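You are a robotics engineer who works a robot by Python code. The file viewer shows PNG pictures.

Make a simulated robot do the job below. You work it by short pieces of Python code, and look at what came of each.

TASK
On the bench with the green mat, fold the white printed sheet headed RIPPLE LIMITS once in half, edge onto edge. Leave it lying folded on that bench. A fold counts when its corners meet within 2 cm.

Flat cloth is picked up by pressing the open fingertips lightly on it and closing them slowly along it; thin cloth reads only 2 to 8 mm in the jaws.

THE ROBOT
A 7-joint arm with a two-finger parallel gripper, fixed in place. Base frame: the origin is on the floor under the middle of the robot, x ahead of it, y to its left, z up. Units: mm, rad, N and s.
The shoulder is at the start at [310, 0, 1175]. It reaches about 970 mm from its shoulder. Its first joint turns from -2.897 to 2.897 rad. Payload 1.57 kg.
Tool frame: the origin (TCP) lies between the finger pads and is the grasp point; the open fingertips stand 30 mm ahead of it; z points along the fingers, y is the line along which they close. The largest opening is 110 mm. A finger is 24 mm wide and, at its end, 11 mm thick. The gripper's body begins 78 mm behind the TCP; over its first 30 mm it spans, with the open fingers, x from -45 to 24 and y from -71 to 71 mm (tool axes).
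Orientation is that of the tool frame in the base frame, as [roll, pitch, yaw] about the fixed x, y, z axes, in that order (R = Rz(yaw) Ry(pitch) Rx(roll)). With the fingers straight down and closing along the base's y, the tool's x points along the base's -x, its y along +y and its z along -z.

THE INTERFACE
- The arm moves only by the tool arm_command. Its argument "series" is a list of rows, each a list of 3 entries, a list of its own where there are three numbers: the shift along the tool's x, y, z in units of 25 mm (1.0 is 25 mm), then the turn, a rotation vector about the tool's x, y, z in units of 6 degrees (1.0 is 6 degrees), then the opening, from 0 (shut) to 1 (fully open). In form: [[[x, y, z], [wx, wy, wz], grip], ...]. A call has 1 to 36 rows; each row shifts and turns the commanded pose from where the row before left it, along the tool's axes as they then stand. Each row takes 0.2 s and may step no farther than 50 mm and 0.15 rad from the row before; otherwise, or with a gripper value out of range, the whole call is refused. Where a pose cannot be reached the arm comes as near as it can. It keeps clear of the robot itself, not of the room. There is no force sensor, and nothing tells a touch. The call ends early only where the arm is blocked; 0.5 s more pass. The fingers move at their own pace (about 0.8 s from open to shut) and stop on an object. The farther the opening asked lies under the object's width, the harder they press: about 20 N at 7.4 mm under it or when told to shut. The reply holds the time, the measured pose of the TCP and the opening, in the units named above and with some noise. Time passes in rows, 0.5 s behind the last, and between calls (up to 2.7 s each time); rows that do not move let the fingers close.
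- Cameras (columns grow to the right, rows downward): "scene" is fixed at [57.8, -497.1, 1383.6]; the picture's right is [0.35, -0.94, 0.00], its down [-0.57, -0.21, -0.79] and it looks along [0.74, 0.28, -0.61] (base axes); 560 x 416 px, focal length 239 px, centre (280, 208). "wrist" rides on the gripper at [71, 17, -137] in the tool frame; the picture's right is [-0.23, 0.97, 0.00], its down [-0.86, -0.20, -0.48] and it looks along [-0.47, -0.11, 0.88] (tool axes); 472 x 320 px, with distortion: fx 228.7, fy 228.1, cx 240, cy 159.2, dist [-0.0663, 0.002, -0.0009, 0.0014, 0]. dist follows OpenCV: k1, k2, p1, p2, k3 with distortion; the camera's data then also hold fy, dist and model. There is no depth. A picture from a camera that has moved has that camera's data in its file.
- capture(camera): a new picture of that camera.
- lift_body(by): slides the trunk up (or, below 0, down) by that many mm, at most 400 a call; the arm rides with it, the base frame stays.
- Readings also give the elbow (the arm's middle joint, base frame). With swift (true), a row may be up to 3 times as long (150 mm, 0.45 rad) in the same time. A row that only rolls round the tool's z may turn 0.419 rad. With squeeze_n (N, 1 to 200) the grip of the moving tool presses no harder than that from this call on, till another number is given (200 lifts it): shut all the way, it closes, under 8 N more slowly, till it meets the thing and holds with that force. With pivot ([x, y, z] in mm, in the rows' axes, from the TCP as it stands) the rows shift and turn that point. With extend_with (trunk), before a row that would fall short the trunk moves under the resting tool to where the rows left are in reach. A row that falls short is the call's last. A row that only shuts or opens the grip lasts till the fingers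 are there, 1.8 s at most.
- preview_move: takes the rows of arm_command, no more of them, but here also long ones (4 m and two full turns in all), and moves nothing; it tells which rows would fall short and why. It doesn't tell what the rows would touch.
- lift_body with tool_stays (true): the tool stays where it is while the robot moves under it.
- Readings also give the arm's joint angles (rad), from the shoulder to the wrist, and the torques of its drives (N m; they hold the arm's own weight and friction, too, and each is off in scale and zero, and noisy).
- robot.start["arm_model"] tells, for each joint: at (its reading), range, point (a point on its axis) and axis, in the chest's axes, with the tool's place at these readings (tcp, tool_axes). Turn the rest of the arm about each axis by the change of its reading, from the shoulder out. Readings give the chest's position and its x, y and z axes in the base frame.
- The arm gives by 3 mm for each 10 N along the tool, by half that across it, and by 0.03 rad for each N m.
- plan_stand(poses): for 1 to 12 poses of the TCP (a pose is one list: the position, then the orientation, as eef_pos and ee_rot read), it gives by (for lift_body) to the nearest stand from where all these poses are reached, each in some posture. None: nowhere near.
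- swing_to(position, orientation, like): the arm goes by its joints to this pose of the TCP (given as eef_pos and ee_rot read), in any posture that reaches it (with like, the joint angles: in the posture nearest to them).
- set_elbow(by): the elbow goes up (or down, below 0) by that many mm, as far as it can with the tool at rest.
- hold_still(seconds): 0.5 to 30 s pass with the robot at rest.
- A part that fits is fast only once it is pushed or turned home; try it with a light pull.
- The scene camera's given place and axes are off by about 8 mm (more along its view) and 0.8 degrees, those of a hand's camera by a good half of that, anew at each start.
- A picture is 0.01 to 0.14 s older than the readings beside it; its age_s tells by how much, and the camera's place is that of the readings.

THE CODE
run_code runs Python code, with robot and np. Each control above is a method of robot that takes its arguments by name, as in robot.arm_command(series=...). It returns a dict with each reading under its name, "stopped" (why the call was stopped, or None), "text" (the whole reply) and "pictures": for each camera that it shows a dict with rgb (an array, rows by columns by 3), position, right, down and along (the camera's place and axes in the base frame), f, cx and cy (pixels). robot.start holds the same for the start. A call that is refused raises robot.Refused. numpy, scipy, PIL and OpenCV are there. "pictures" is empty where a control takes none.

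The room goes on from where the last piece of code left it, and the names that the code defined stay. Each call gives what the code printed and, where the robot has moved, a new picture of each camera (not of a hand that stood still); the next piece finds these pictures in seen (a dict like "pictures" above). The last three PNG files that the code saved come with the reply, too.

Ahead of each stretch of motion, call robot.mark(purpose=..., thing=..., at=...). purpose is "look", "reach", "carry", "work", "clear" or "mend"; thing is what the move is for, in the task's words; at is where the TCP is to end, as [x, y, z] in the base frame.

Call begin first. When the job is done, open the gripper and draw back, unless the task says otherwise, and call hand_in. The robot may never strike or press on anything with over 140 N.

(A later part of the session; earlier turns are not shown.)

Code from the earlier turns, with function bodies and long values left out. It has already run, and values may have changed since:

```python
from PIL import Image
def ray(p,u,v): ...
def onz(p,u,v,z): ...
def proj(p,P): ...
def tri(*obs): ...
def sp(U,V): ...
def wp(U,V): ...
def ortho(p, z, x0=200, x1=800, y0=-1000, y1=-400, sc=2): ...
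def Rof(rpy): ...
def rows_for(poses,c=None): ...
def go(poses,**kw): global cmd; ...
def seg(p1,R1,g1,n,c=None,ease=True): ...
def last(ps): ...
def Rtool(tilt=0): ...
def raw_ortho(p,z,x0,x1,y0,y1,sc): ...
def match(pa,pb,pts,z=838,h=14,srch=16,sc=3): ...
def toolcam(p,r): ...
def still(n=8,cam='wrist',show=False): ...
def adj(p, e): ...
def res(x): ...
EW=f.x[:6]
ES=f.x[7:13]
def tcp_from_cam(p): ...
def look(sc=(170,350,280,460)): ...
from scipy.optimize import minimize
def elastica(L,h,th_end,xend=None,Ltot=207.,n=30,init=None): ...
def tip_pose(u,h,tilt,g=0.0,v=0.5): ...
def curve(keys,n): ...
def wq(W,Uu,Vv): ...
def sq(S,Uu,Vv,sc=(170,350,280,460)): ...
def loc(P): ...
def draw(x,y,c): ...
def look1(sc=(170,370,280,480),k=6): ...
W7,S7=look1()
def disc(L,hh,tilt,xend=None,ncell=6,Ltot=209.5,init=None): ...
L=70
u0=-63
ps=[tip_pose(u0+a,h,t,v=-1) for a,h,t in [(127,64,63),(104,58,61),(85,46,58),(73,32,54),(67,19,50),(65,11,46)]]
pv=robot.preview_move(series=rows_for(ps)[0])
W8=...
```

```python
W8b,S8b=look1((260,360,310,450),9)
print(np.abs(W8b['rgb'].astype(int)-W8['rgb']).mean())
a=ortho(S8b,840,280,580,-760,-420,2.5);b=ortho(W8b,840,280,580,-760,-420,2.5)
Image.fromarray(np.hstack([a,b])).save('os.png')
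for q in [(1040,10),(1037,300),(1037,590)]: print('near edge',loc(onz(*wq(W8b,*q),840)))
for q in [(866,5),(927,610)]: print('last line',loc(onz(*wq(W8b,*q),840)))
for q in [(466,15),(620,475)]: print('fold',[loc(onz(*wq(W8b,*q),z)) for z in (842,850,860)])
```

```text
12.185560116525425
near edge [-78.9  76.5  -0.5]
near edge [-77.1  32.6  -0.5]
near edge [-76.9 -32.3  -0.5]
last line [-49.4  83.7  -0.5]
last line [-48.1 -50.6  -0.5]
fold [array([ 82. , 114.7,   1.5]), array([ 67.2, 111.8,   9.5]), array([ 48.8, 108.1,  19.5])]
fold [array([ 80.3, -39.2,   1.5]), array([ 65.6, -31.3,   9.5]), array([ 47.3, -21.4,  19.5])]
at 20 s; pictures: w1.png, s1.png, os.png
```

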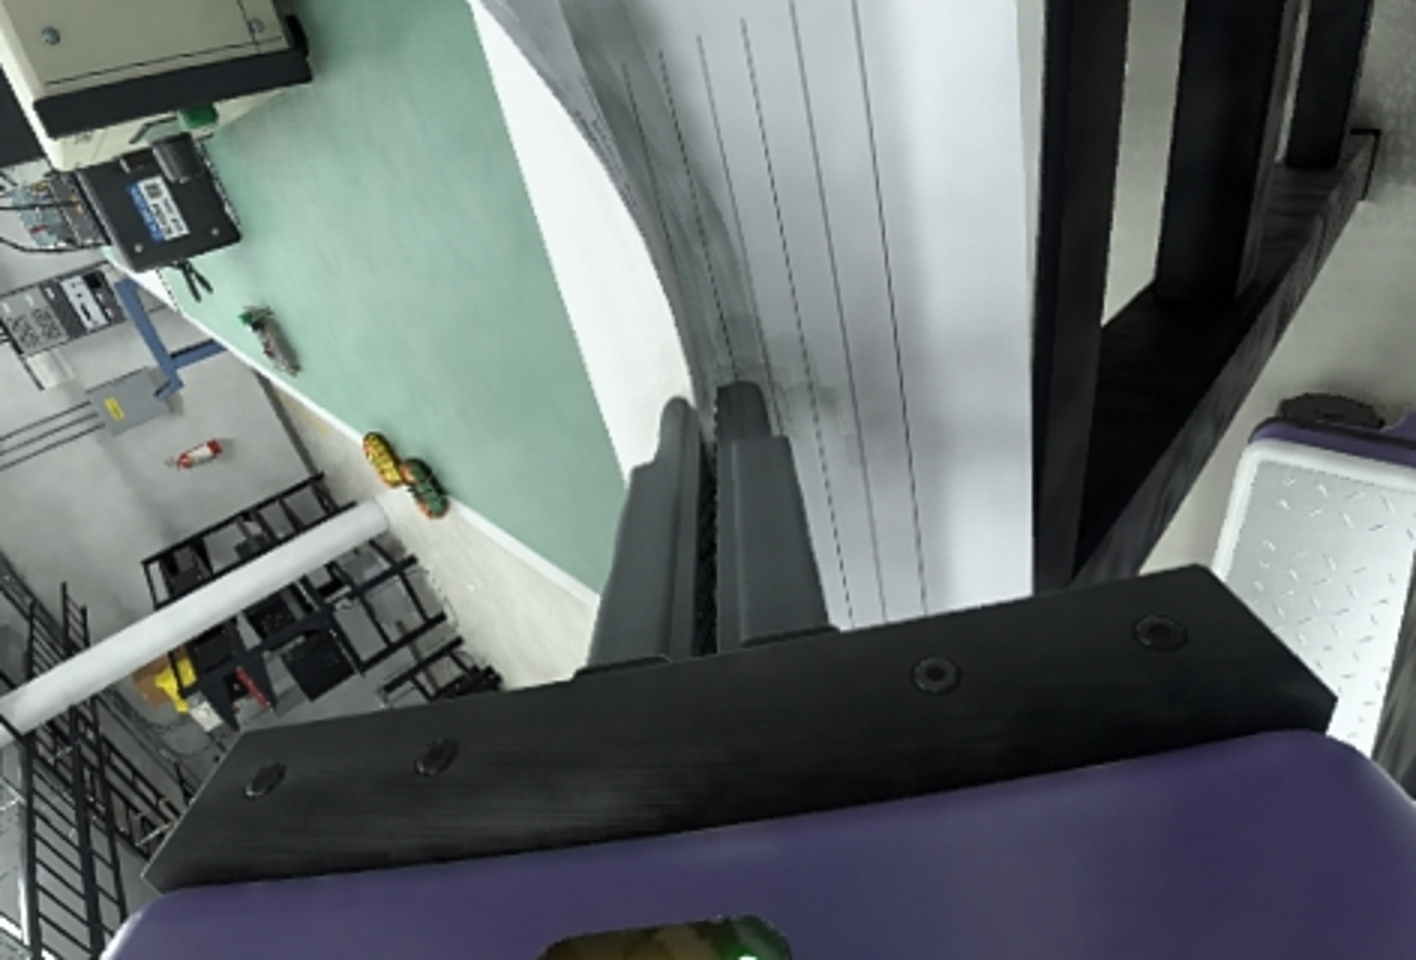

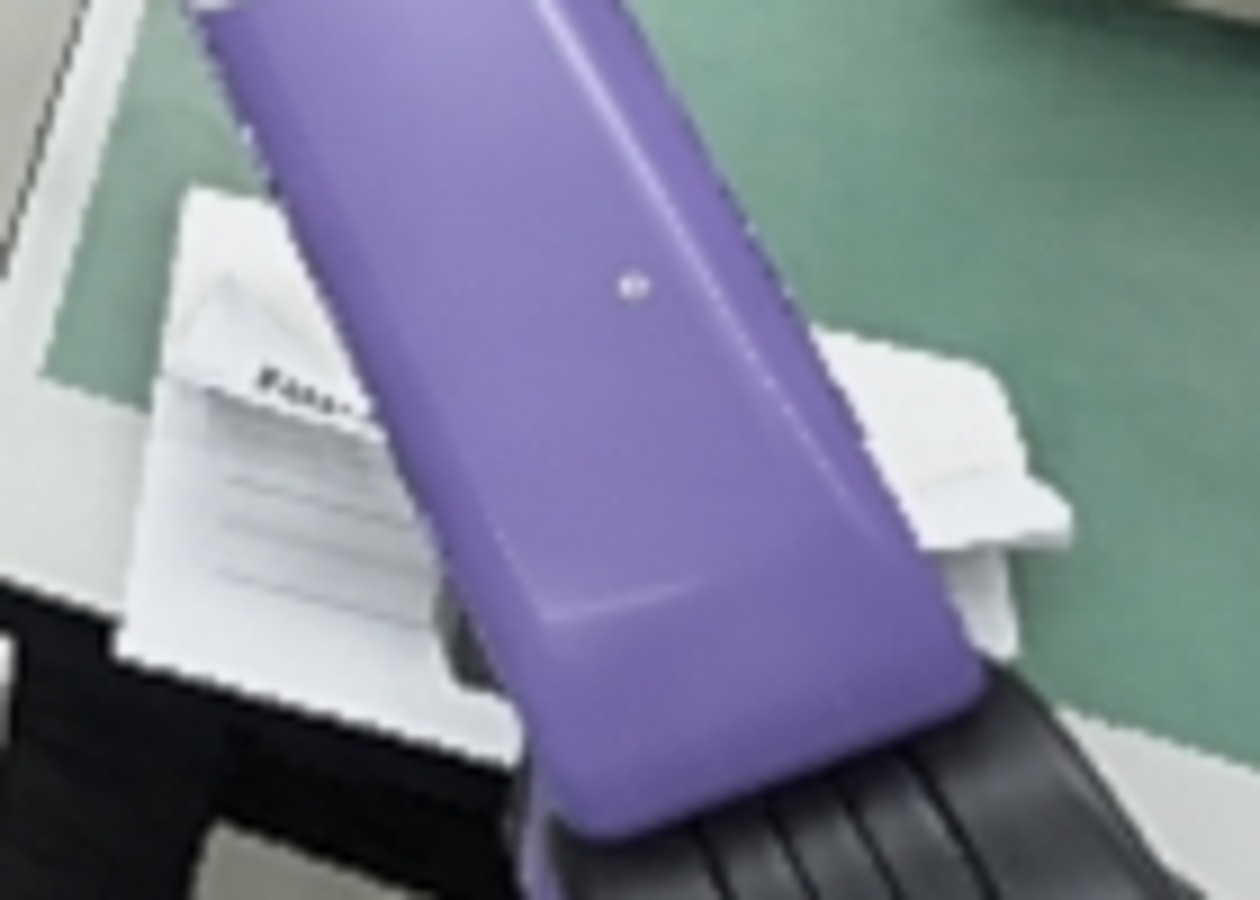

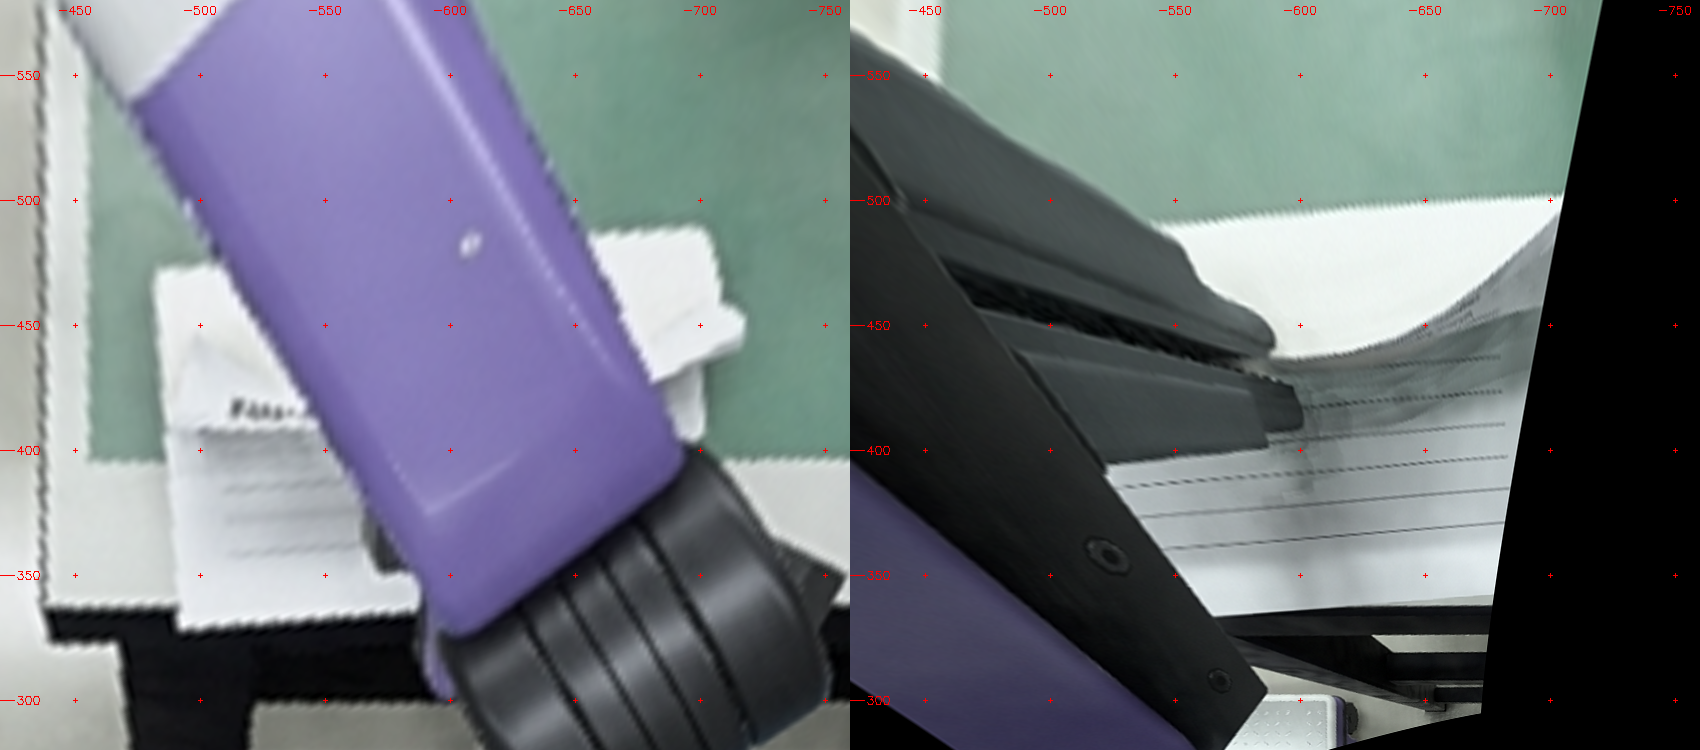

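```python
ps=[]
for t in [41,34,26,18,11,5,1]:
    f_=1-t/46
    ps.append(tip_pose(2-7*f_,11*np.sin(np.radians(t))+3,t,v=-1))
ps+=[tip_pose(-5,1,0,v=-1),tip_pose(-5,-1,0,v=-1)]
pv=robot.preview_move(series=rows_for(ps)[0]);print(pv['text'])
if 'every row is in reach' in pv['text']:
    robot.mark(purpose="work",thing="press the fold of the RIPPLE LIMITS sheet flat",at=ps[-1][0].round().tolist())
    r=go(ps)
    W9,S9=look1((260,360,310,450),9)
    a=ortho(S9,840,280,580,-760,-420,2.5);b=ortho(W9,840,280,580,-760,-420,2.5)
    Image.fromarray(np.hstack([a,b])).save('os.png')
```

```text
every row is in reach
clock: 22.4
eef_pos: [403.8, -593.2, 872.1]
ee_rot: [3.141, -0.006, -1.499]
opening: 1.8
joint angles: [0.764, 1.578, 1.719, 1.398, 1.541, 1.421, -0.661]
joint torques: [2.68, 18.31, -7.63, -2.02, -0.08, 0.01, -0.03]
elbow: [557.5, -287.6, 1165.3]
joints allow a turn about the tool's z of: [3.665, -2.269]
trunk travel left (down, up): [-342.0, 268.0]
chest position: [310.0, -0.1, 1165.8]
chest axes: [[1.0, 0.0001, -0.0004], [-0.0001, 1.0, 0.0007], [0.0004, -0.0007, 1.0]]
stopped None cmd [ 405.7 -593.4  870.1] err [-1.9  0.2  2. ] rot err [-0.006   0.0002 -0.0033]
at 22 s; pictures: scene, wrist, w1.png, s1.png, os.png
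```

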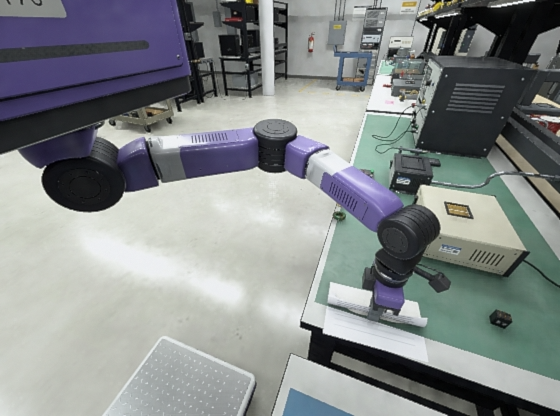

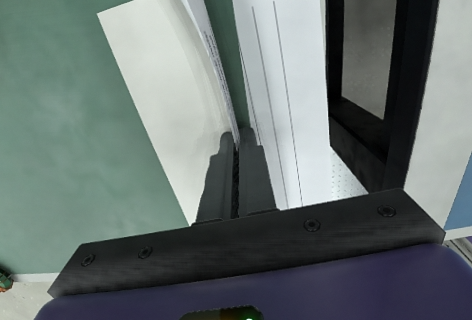

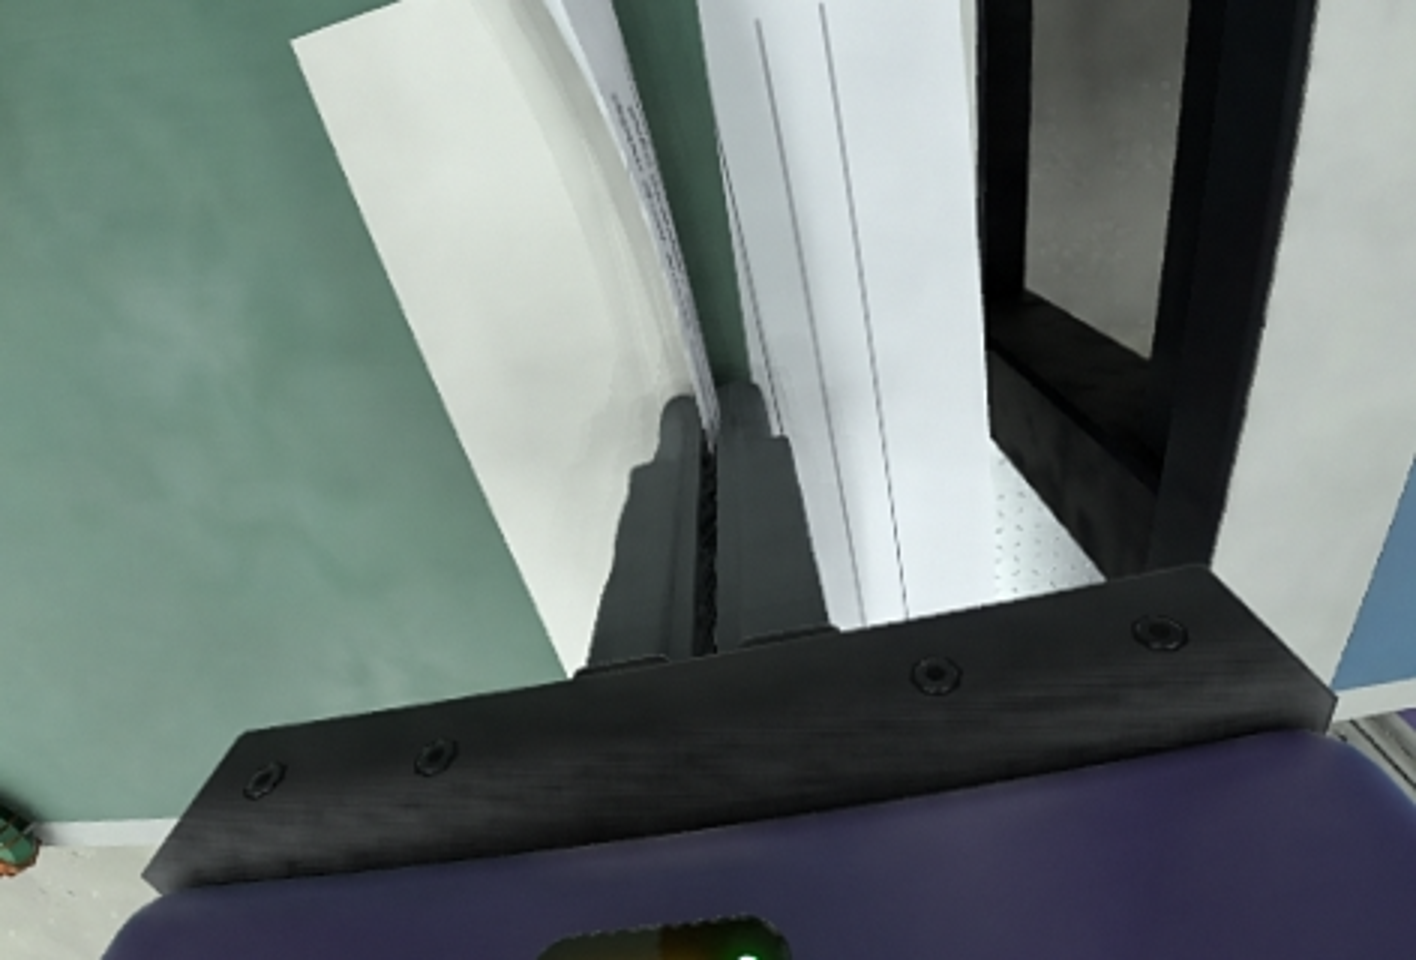

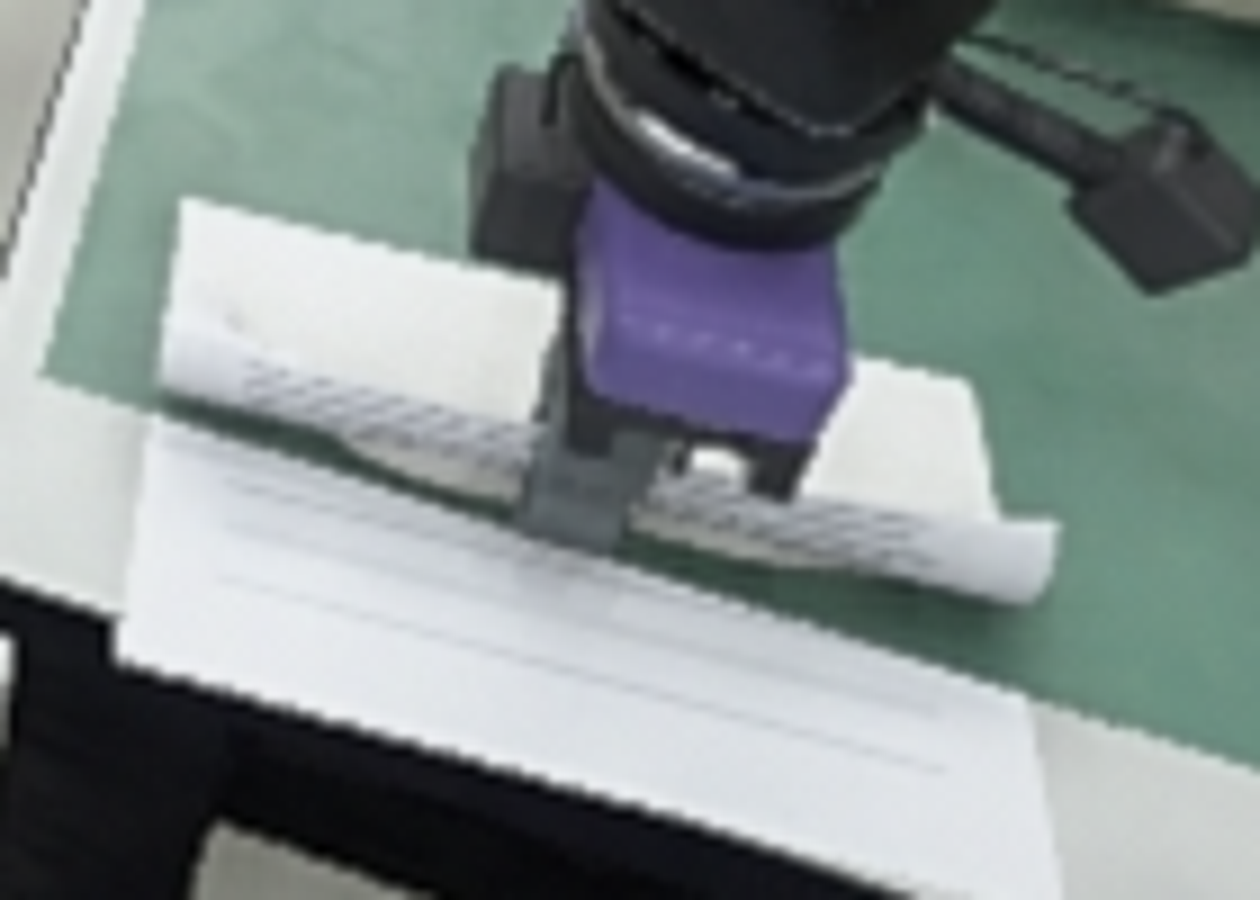

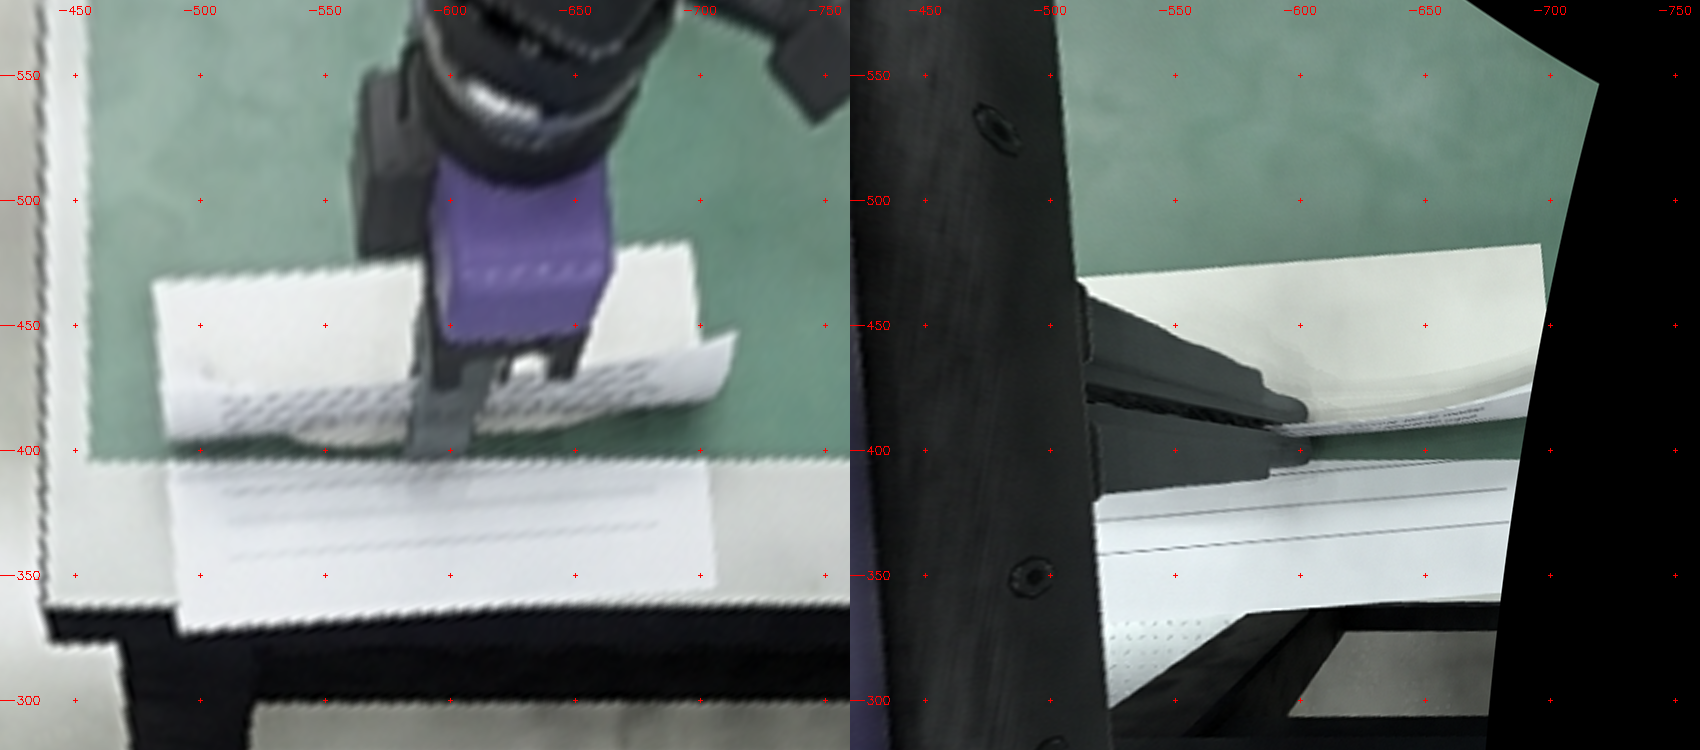

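```python
ps=[tip_pose(u,h,t,v=-1) for u,h,t in [(-4,3,0),(1,3.5,0),(9,3.5,-0.5),(18,3.5,-1),(27,3.5,-1.5),(35,3.5,-2),(39,2.5,-2),(40,1,-2),(40,-0.3,-2)]]
robot.mark(purpose="mend",thing="slide the folded RIPPLE LIMITS sheet back from the bench end",at=ps[-1][0].round().tolist())
r=go(ps)
def both(z=840):
    W,S=look1((245,355,305,455),9)
    a=ortho(S,z,300,600,-760,-420,2.5);b=ortho(W,z,300,600,-760,-420,2.5)
    Image.fromarray(np.hstack([a,b])).save('os.png');return W,S
W10,S10=both()
```

```text
clock: 24.5
eef_pos: [450.9, -589.0, 871.8]
ee_rot: [3.106, -0.004, -1.5]
opening: 1.8
joint angles: [0.689, 1.569, 1.707, 1.363, 1.518, 1.414, -0.548]
joint torques: [2.26, 20.67, -8.22, -1.23, 0.1, 0.12, -0.05]
elbow: [577.8, -270.5, 1161.0]
joints allow a turn about the tool's z of: [3.491, -2.443]
trunk travel left (down, up): [-342.0, 268.0]
chest position: [310.0, -0.2, 1165.7]
chest axes: [[1.0, 0.0, -0.0005], [0.0, 1.0, 0.0008], [0.0005, -0.0008, 1.0]]
stopped None cmd [ 451.7 -589.9  870.8] err [-0.8  0.9  1. ] rot err [-0.004   0.0004 -0.0043]
at 24 s; pictures: scene, wrist, w1.png, s1.png, os.png
```

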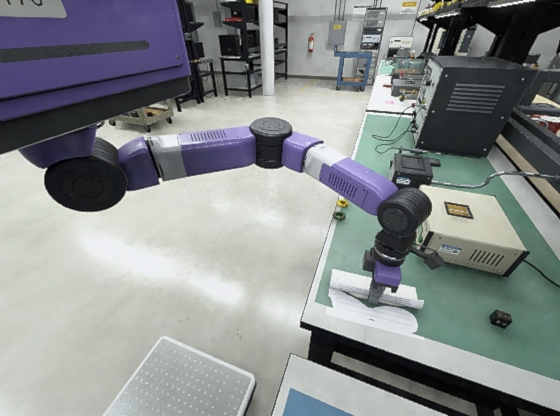

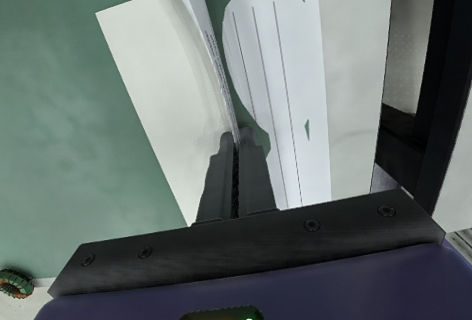

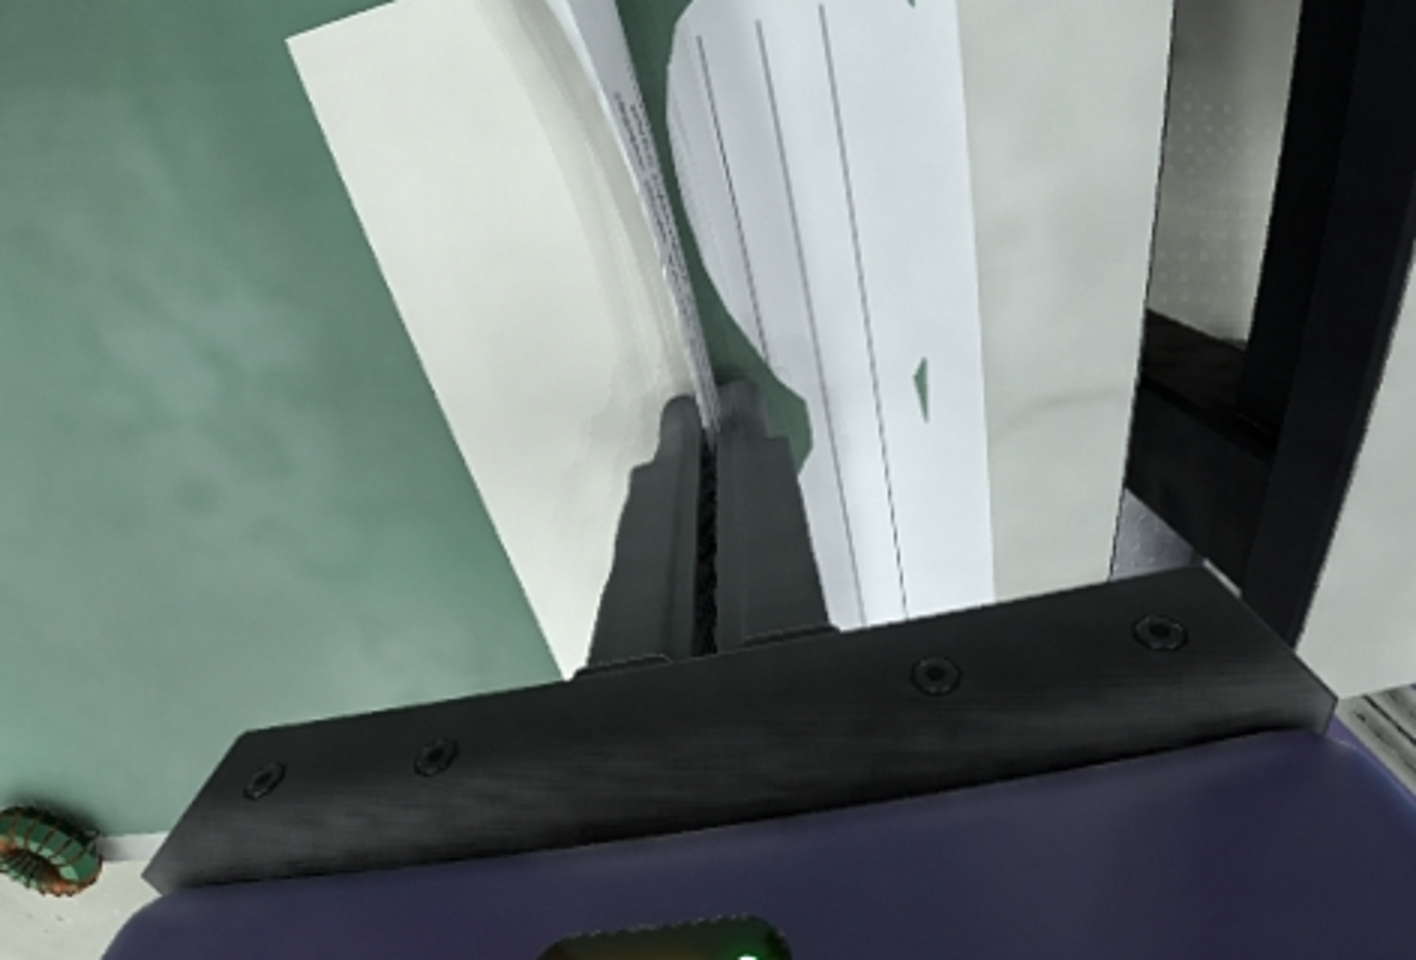

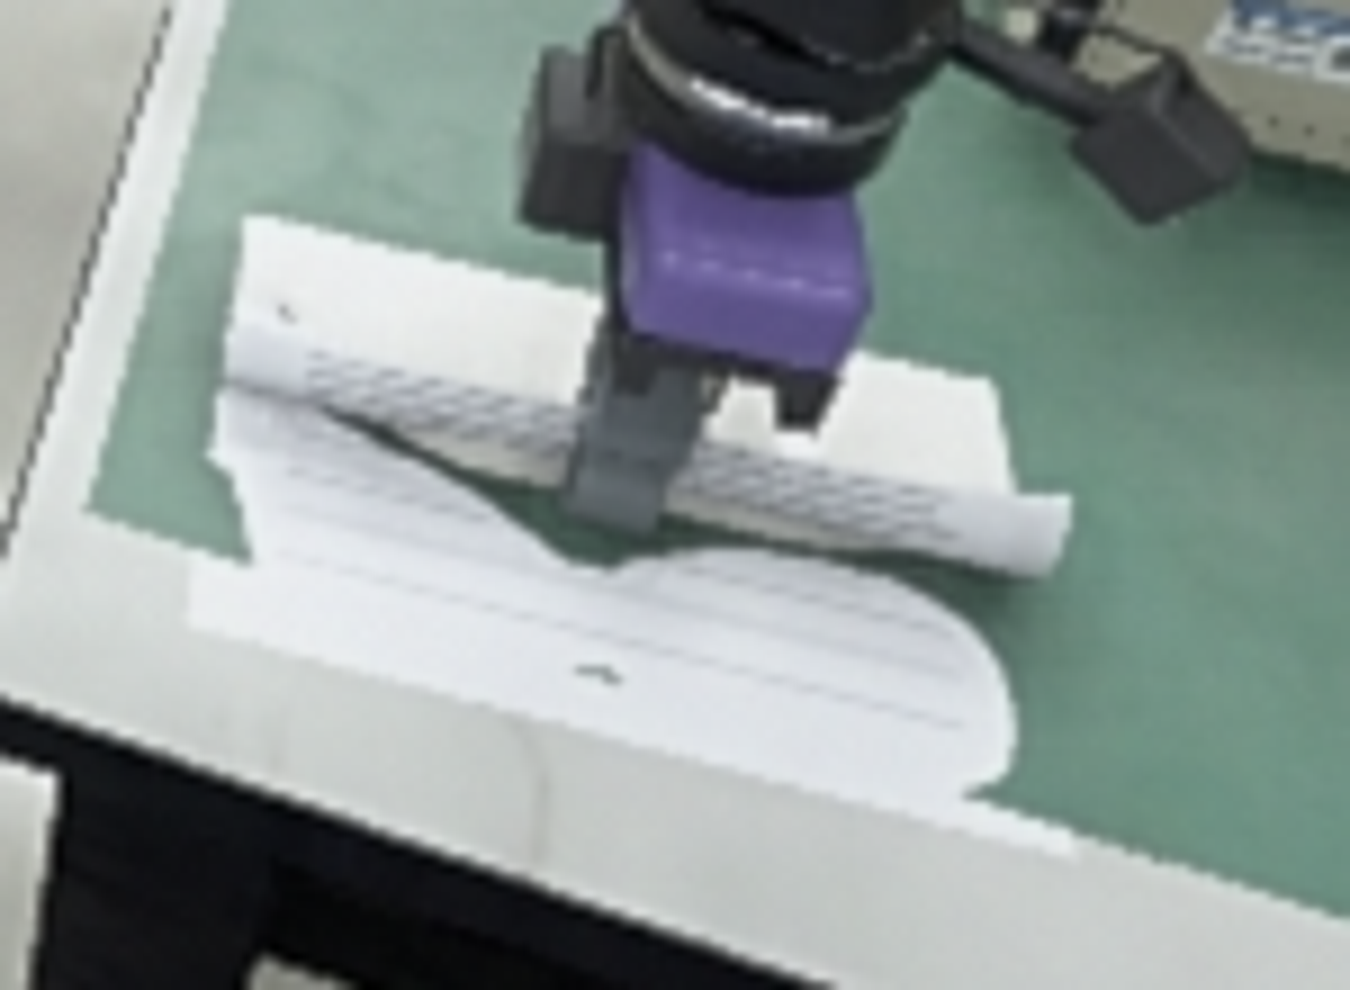

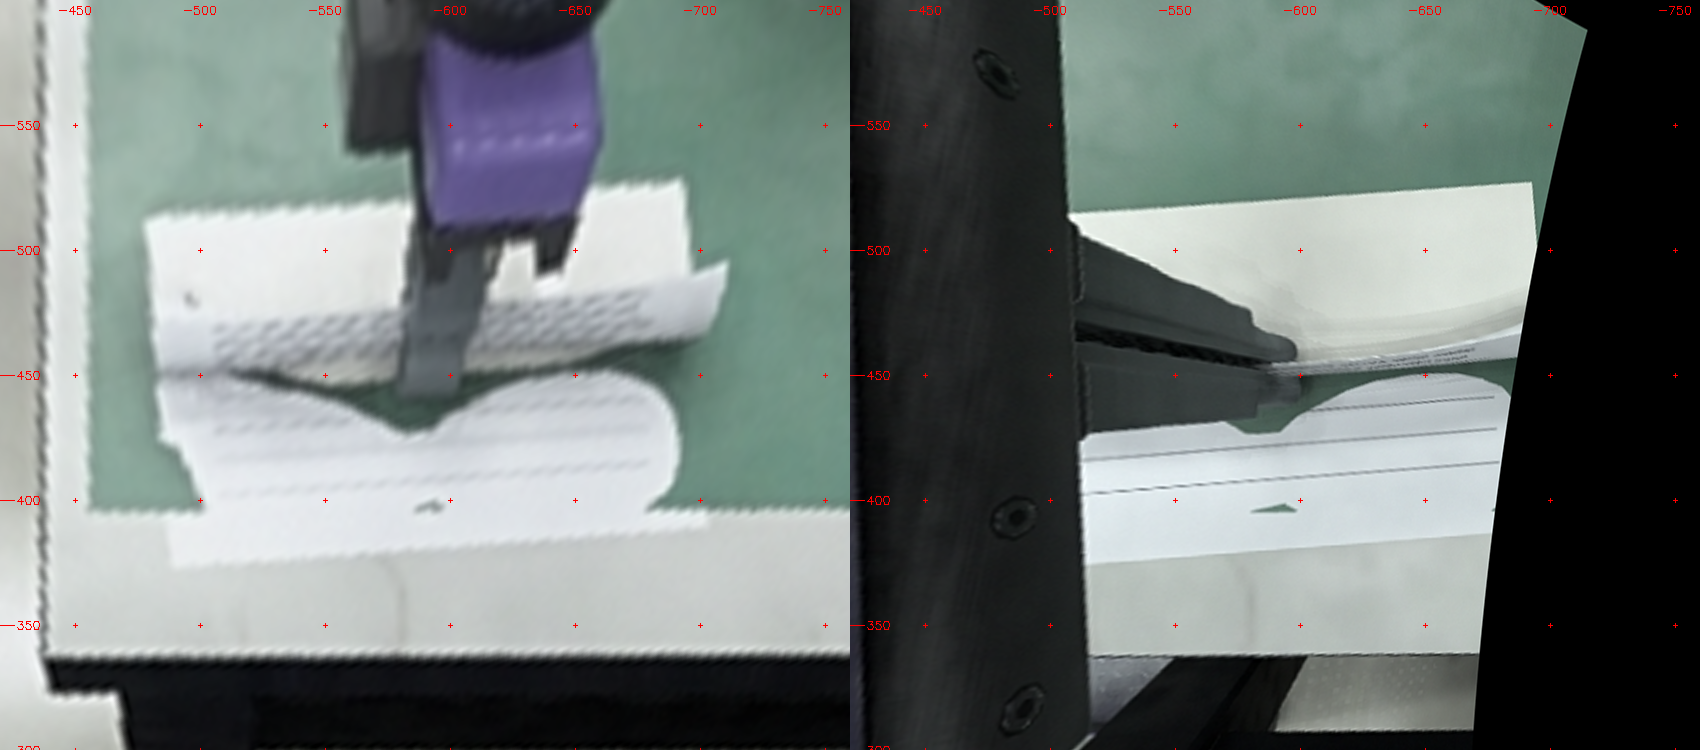

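```python
ps=[tip_pose(u,h,t,g=g/110,v=-1) for u,h,t,g in [(40,1.5,-2,12),(40,4,-2,28),(38,5,-2,46),(34,5.5,-2,64),(28,6,-2,82),(21,6,-2,98),(15,6,-2,110),(15,6,-2,110)]]
robot.mark(purpose="clear",thing="let go of the RIPPLE LIMITS sheet",at=ps[-1][0].round().tolist())
r=go(ps)
W11,S11=both()
```

```text
clock: 26.4
eef_pos: [425.2, -591.3, 877.1]
ee_rot: [3.106, -0.004, -1.5]
opening: 110.0
joint angles: [0.721, 1.576, 1.703, 1.386, 1.515, 1.417, -0.6]
joint torques: [2.5, 21.25, -9.32, -2.01, -0.09, 0.11, -0.02]
elbow: [574.7, -280.5, 1162.8]
joints allow a turn about the tool's z of: [3.491, -2.443]
trunk travel left (down, up): [-342.0, 268.0]
chest position: [310.1, -0.3, 1165.6]
chest axes: [[1.0, 0.0, -0.0005], [0.0, 1.0, 0.0009], [0.0005, -0.0009, 1.0]]
stopped None cmd [ 426.7 -591.8  877.1] err [-1.5  0.5  0. ] rot err [-0.004   0.0004 -0.0043]
at 26 s; pictures: scene, wrist, w1.png, s1.png, os.png
```

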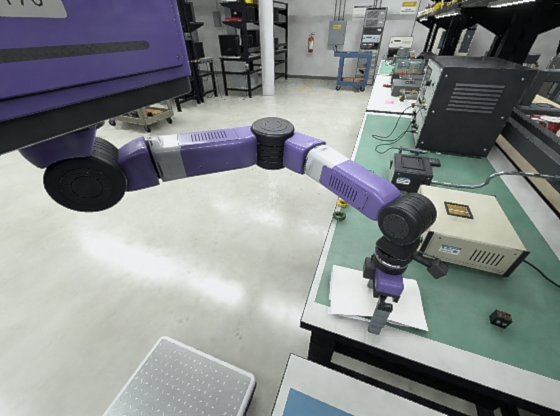

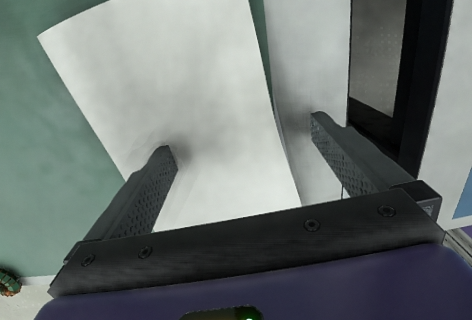

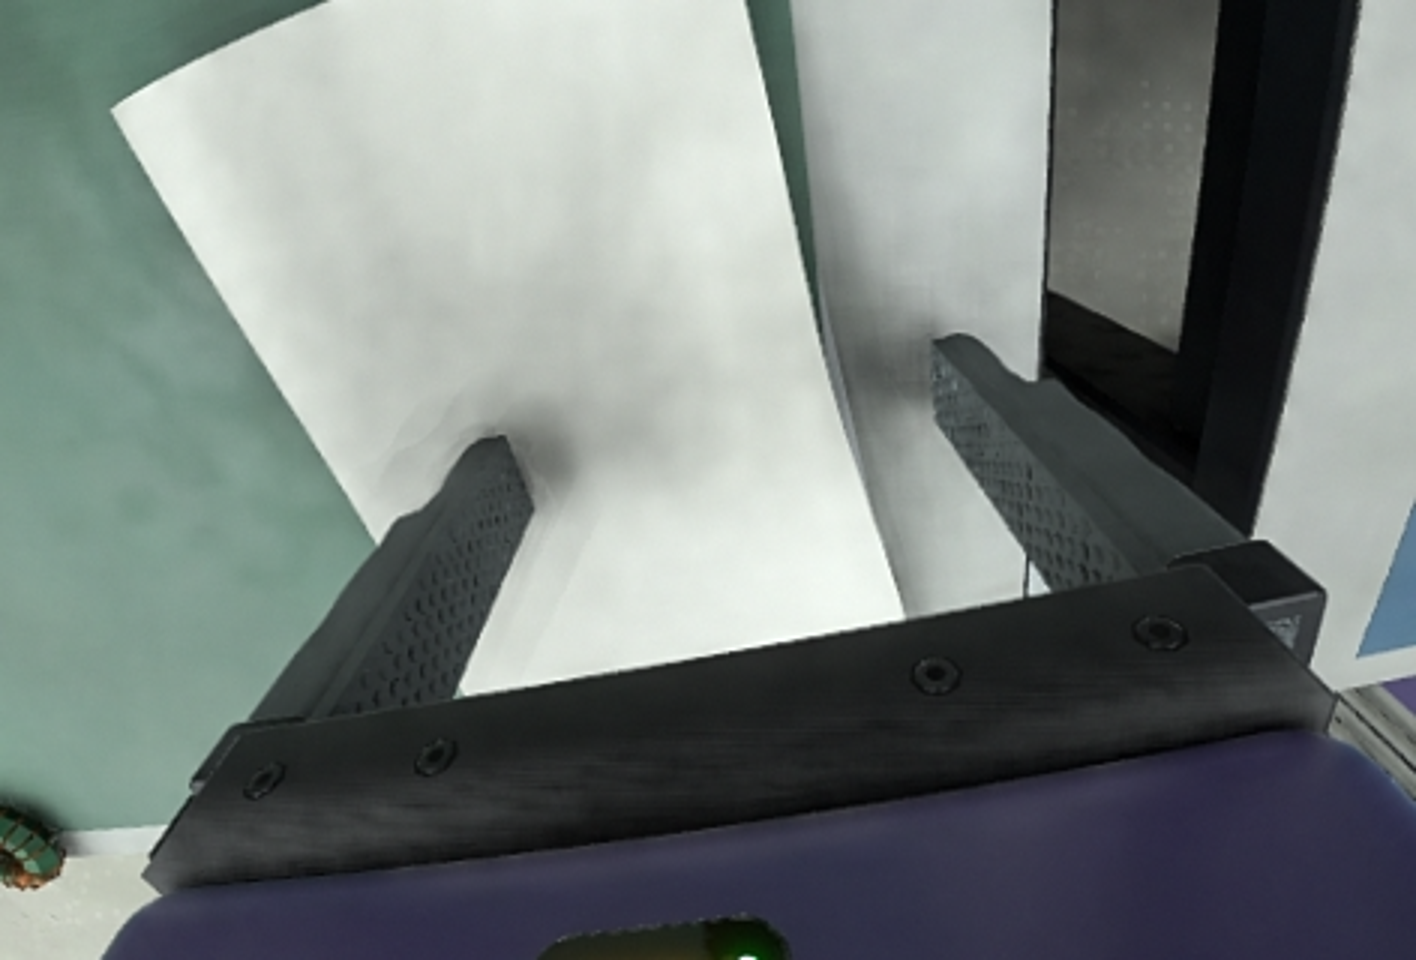

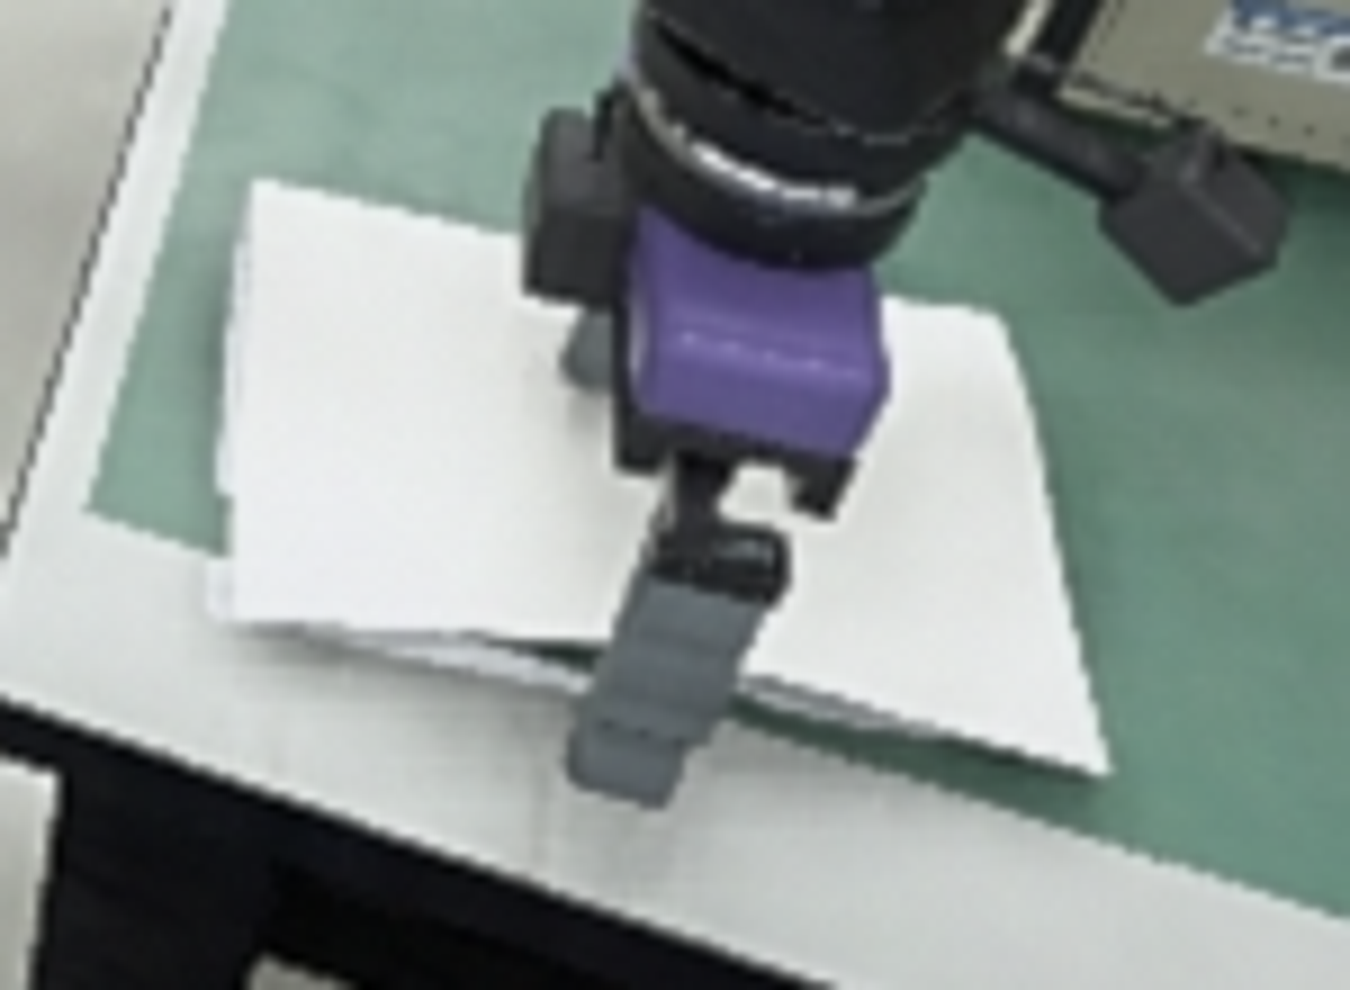

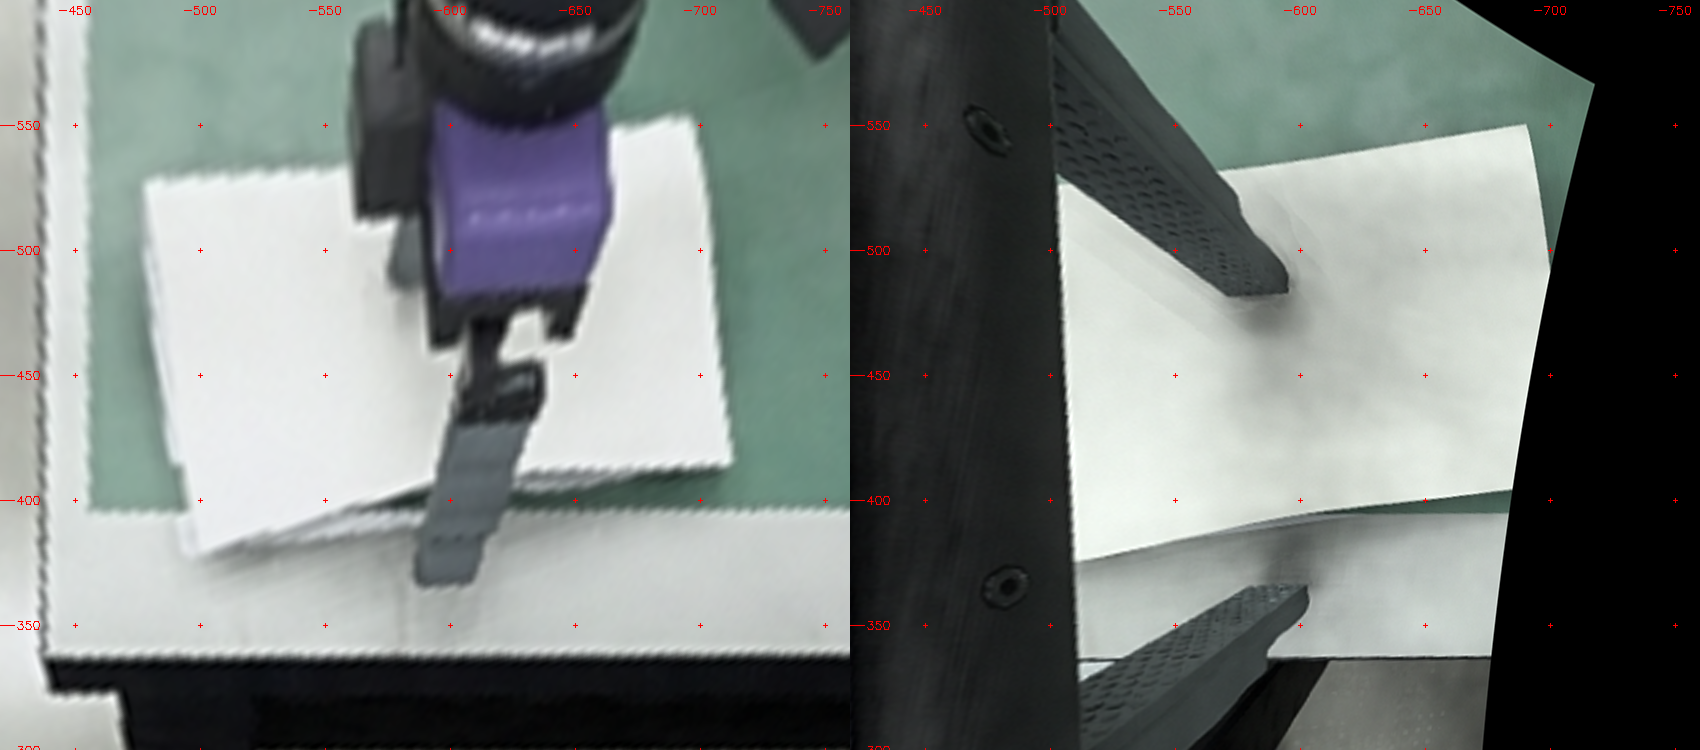

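```python
W12,S12=both()
```

```text
at 26 s; pictures: w1.png, s1.png, os.png
```

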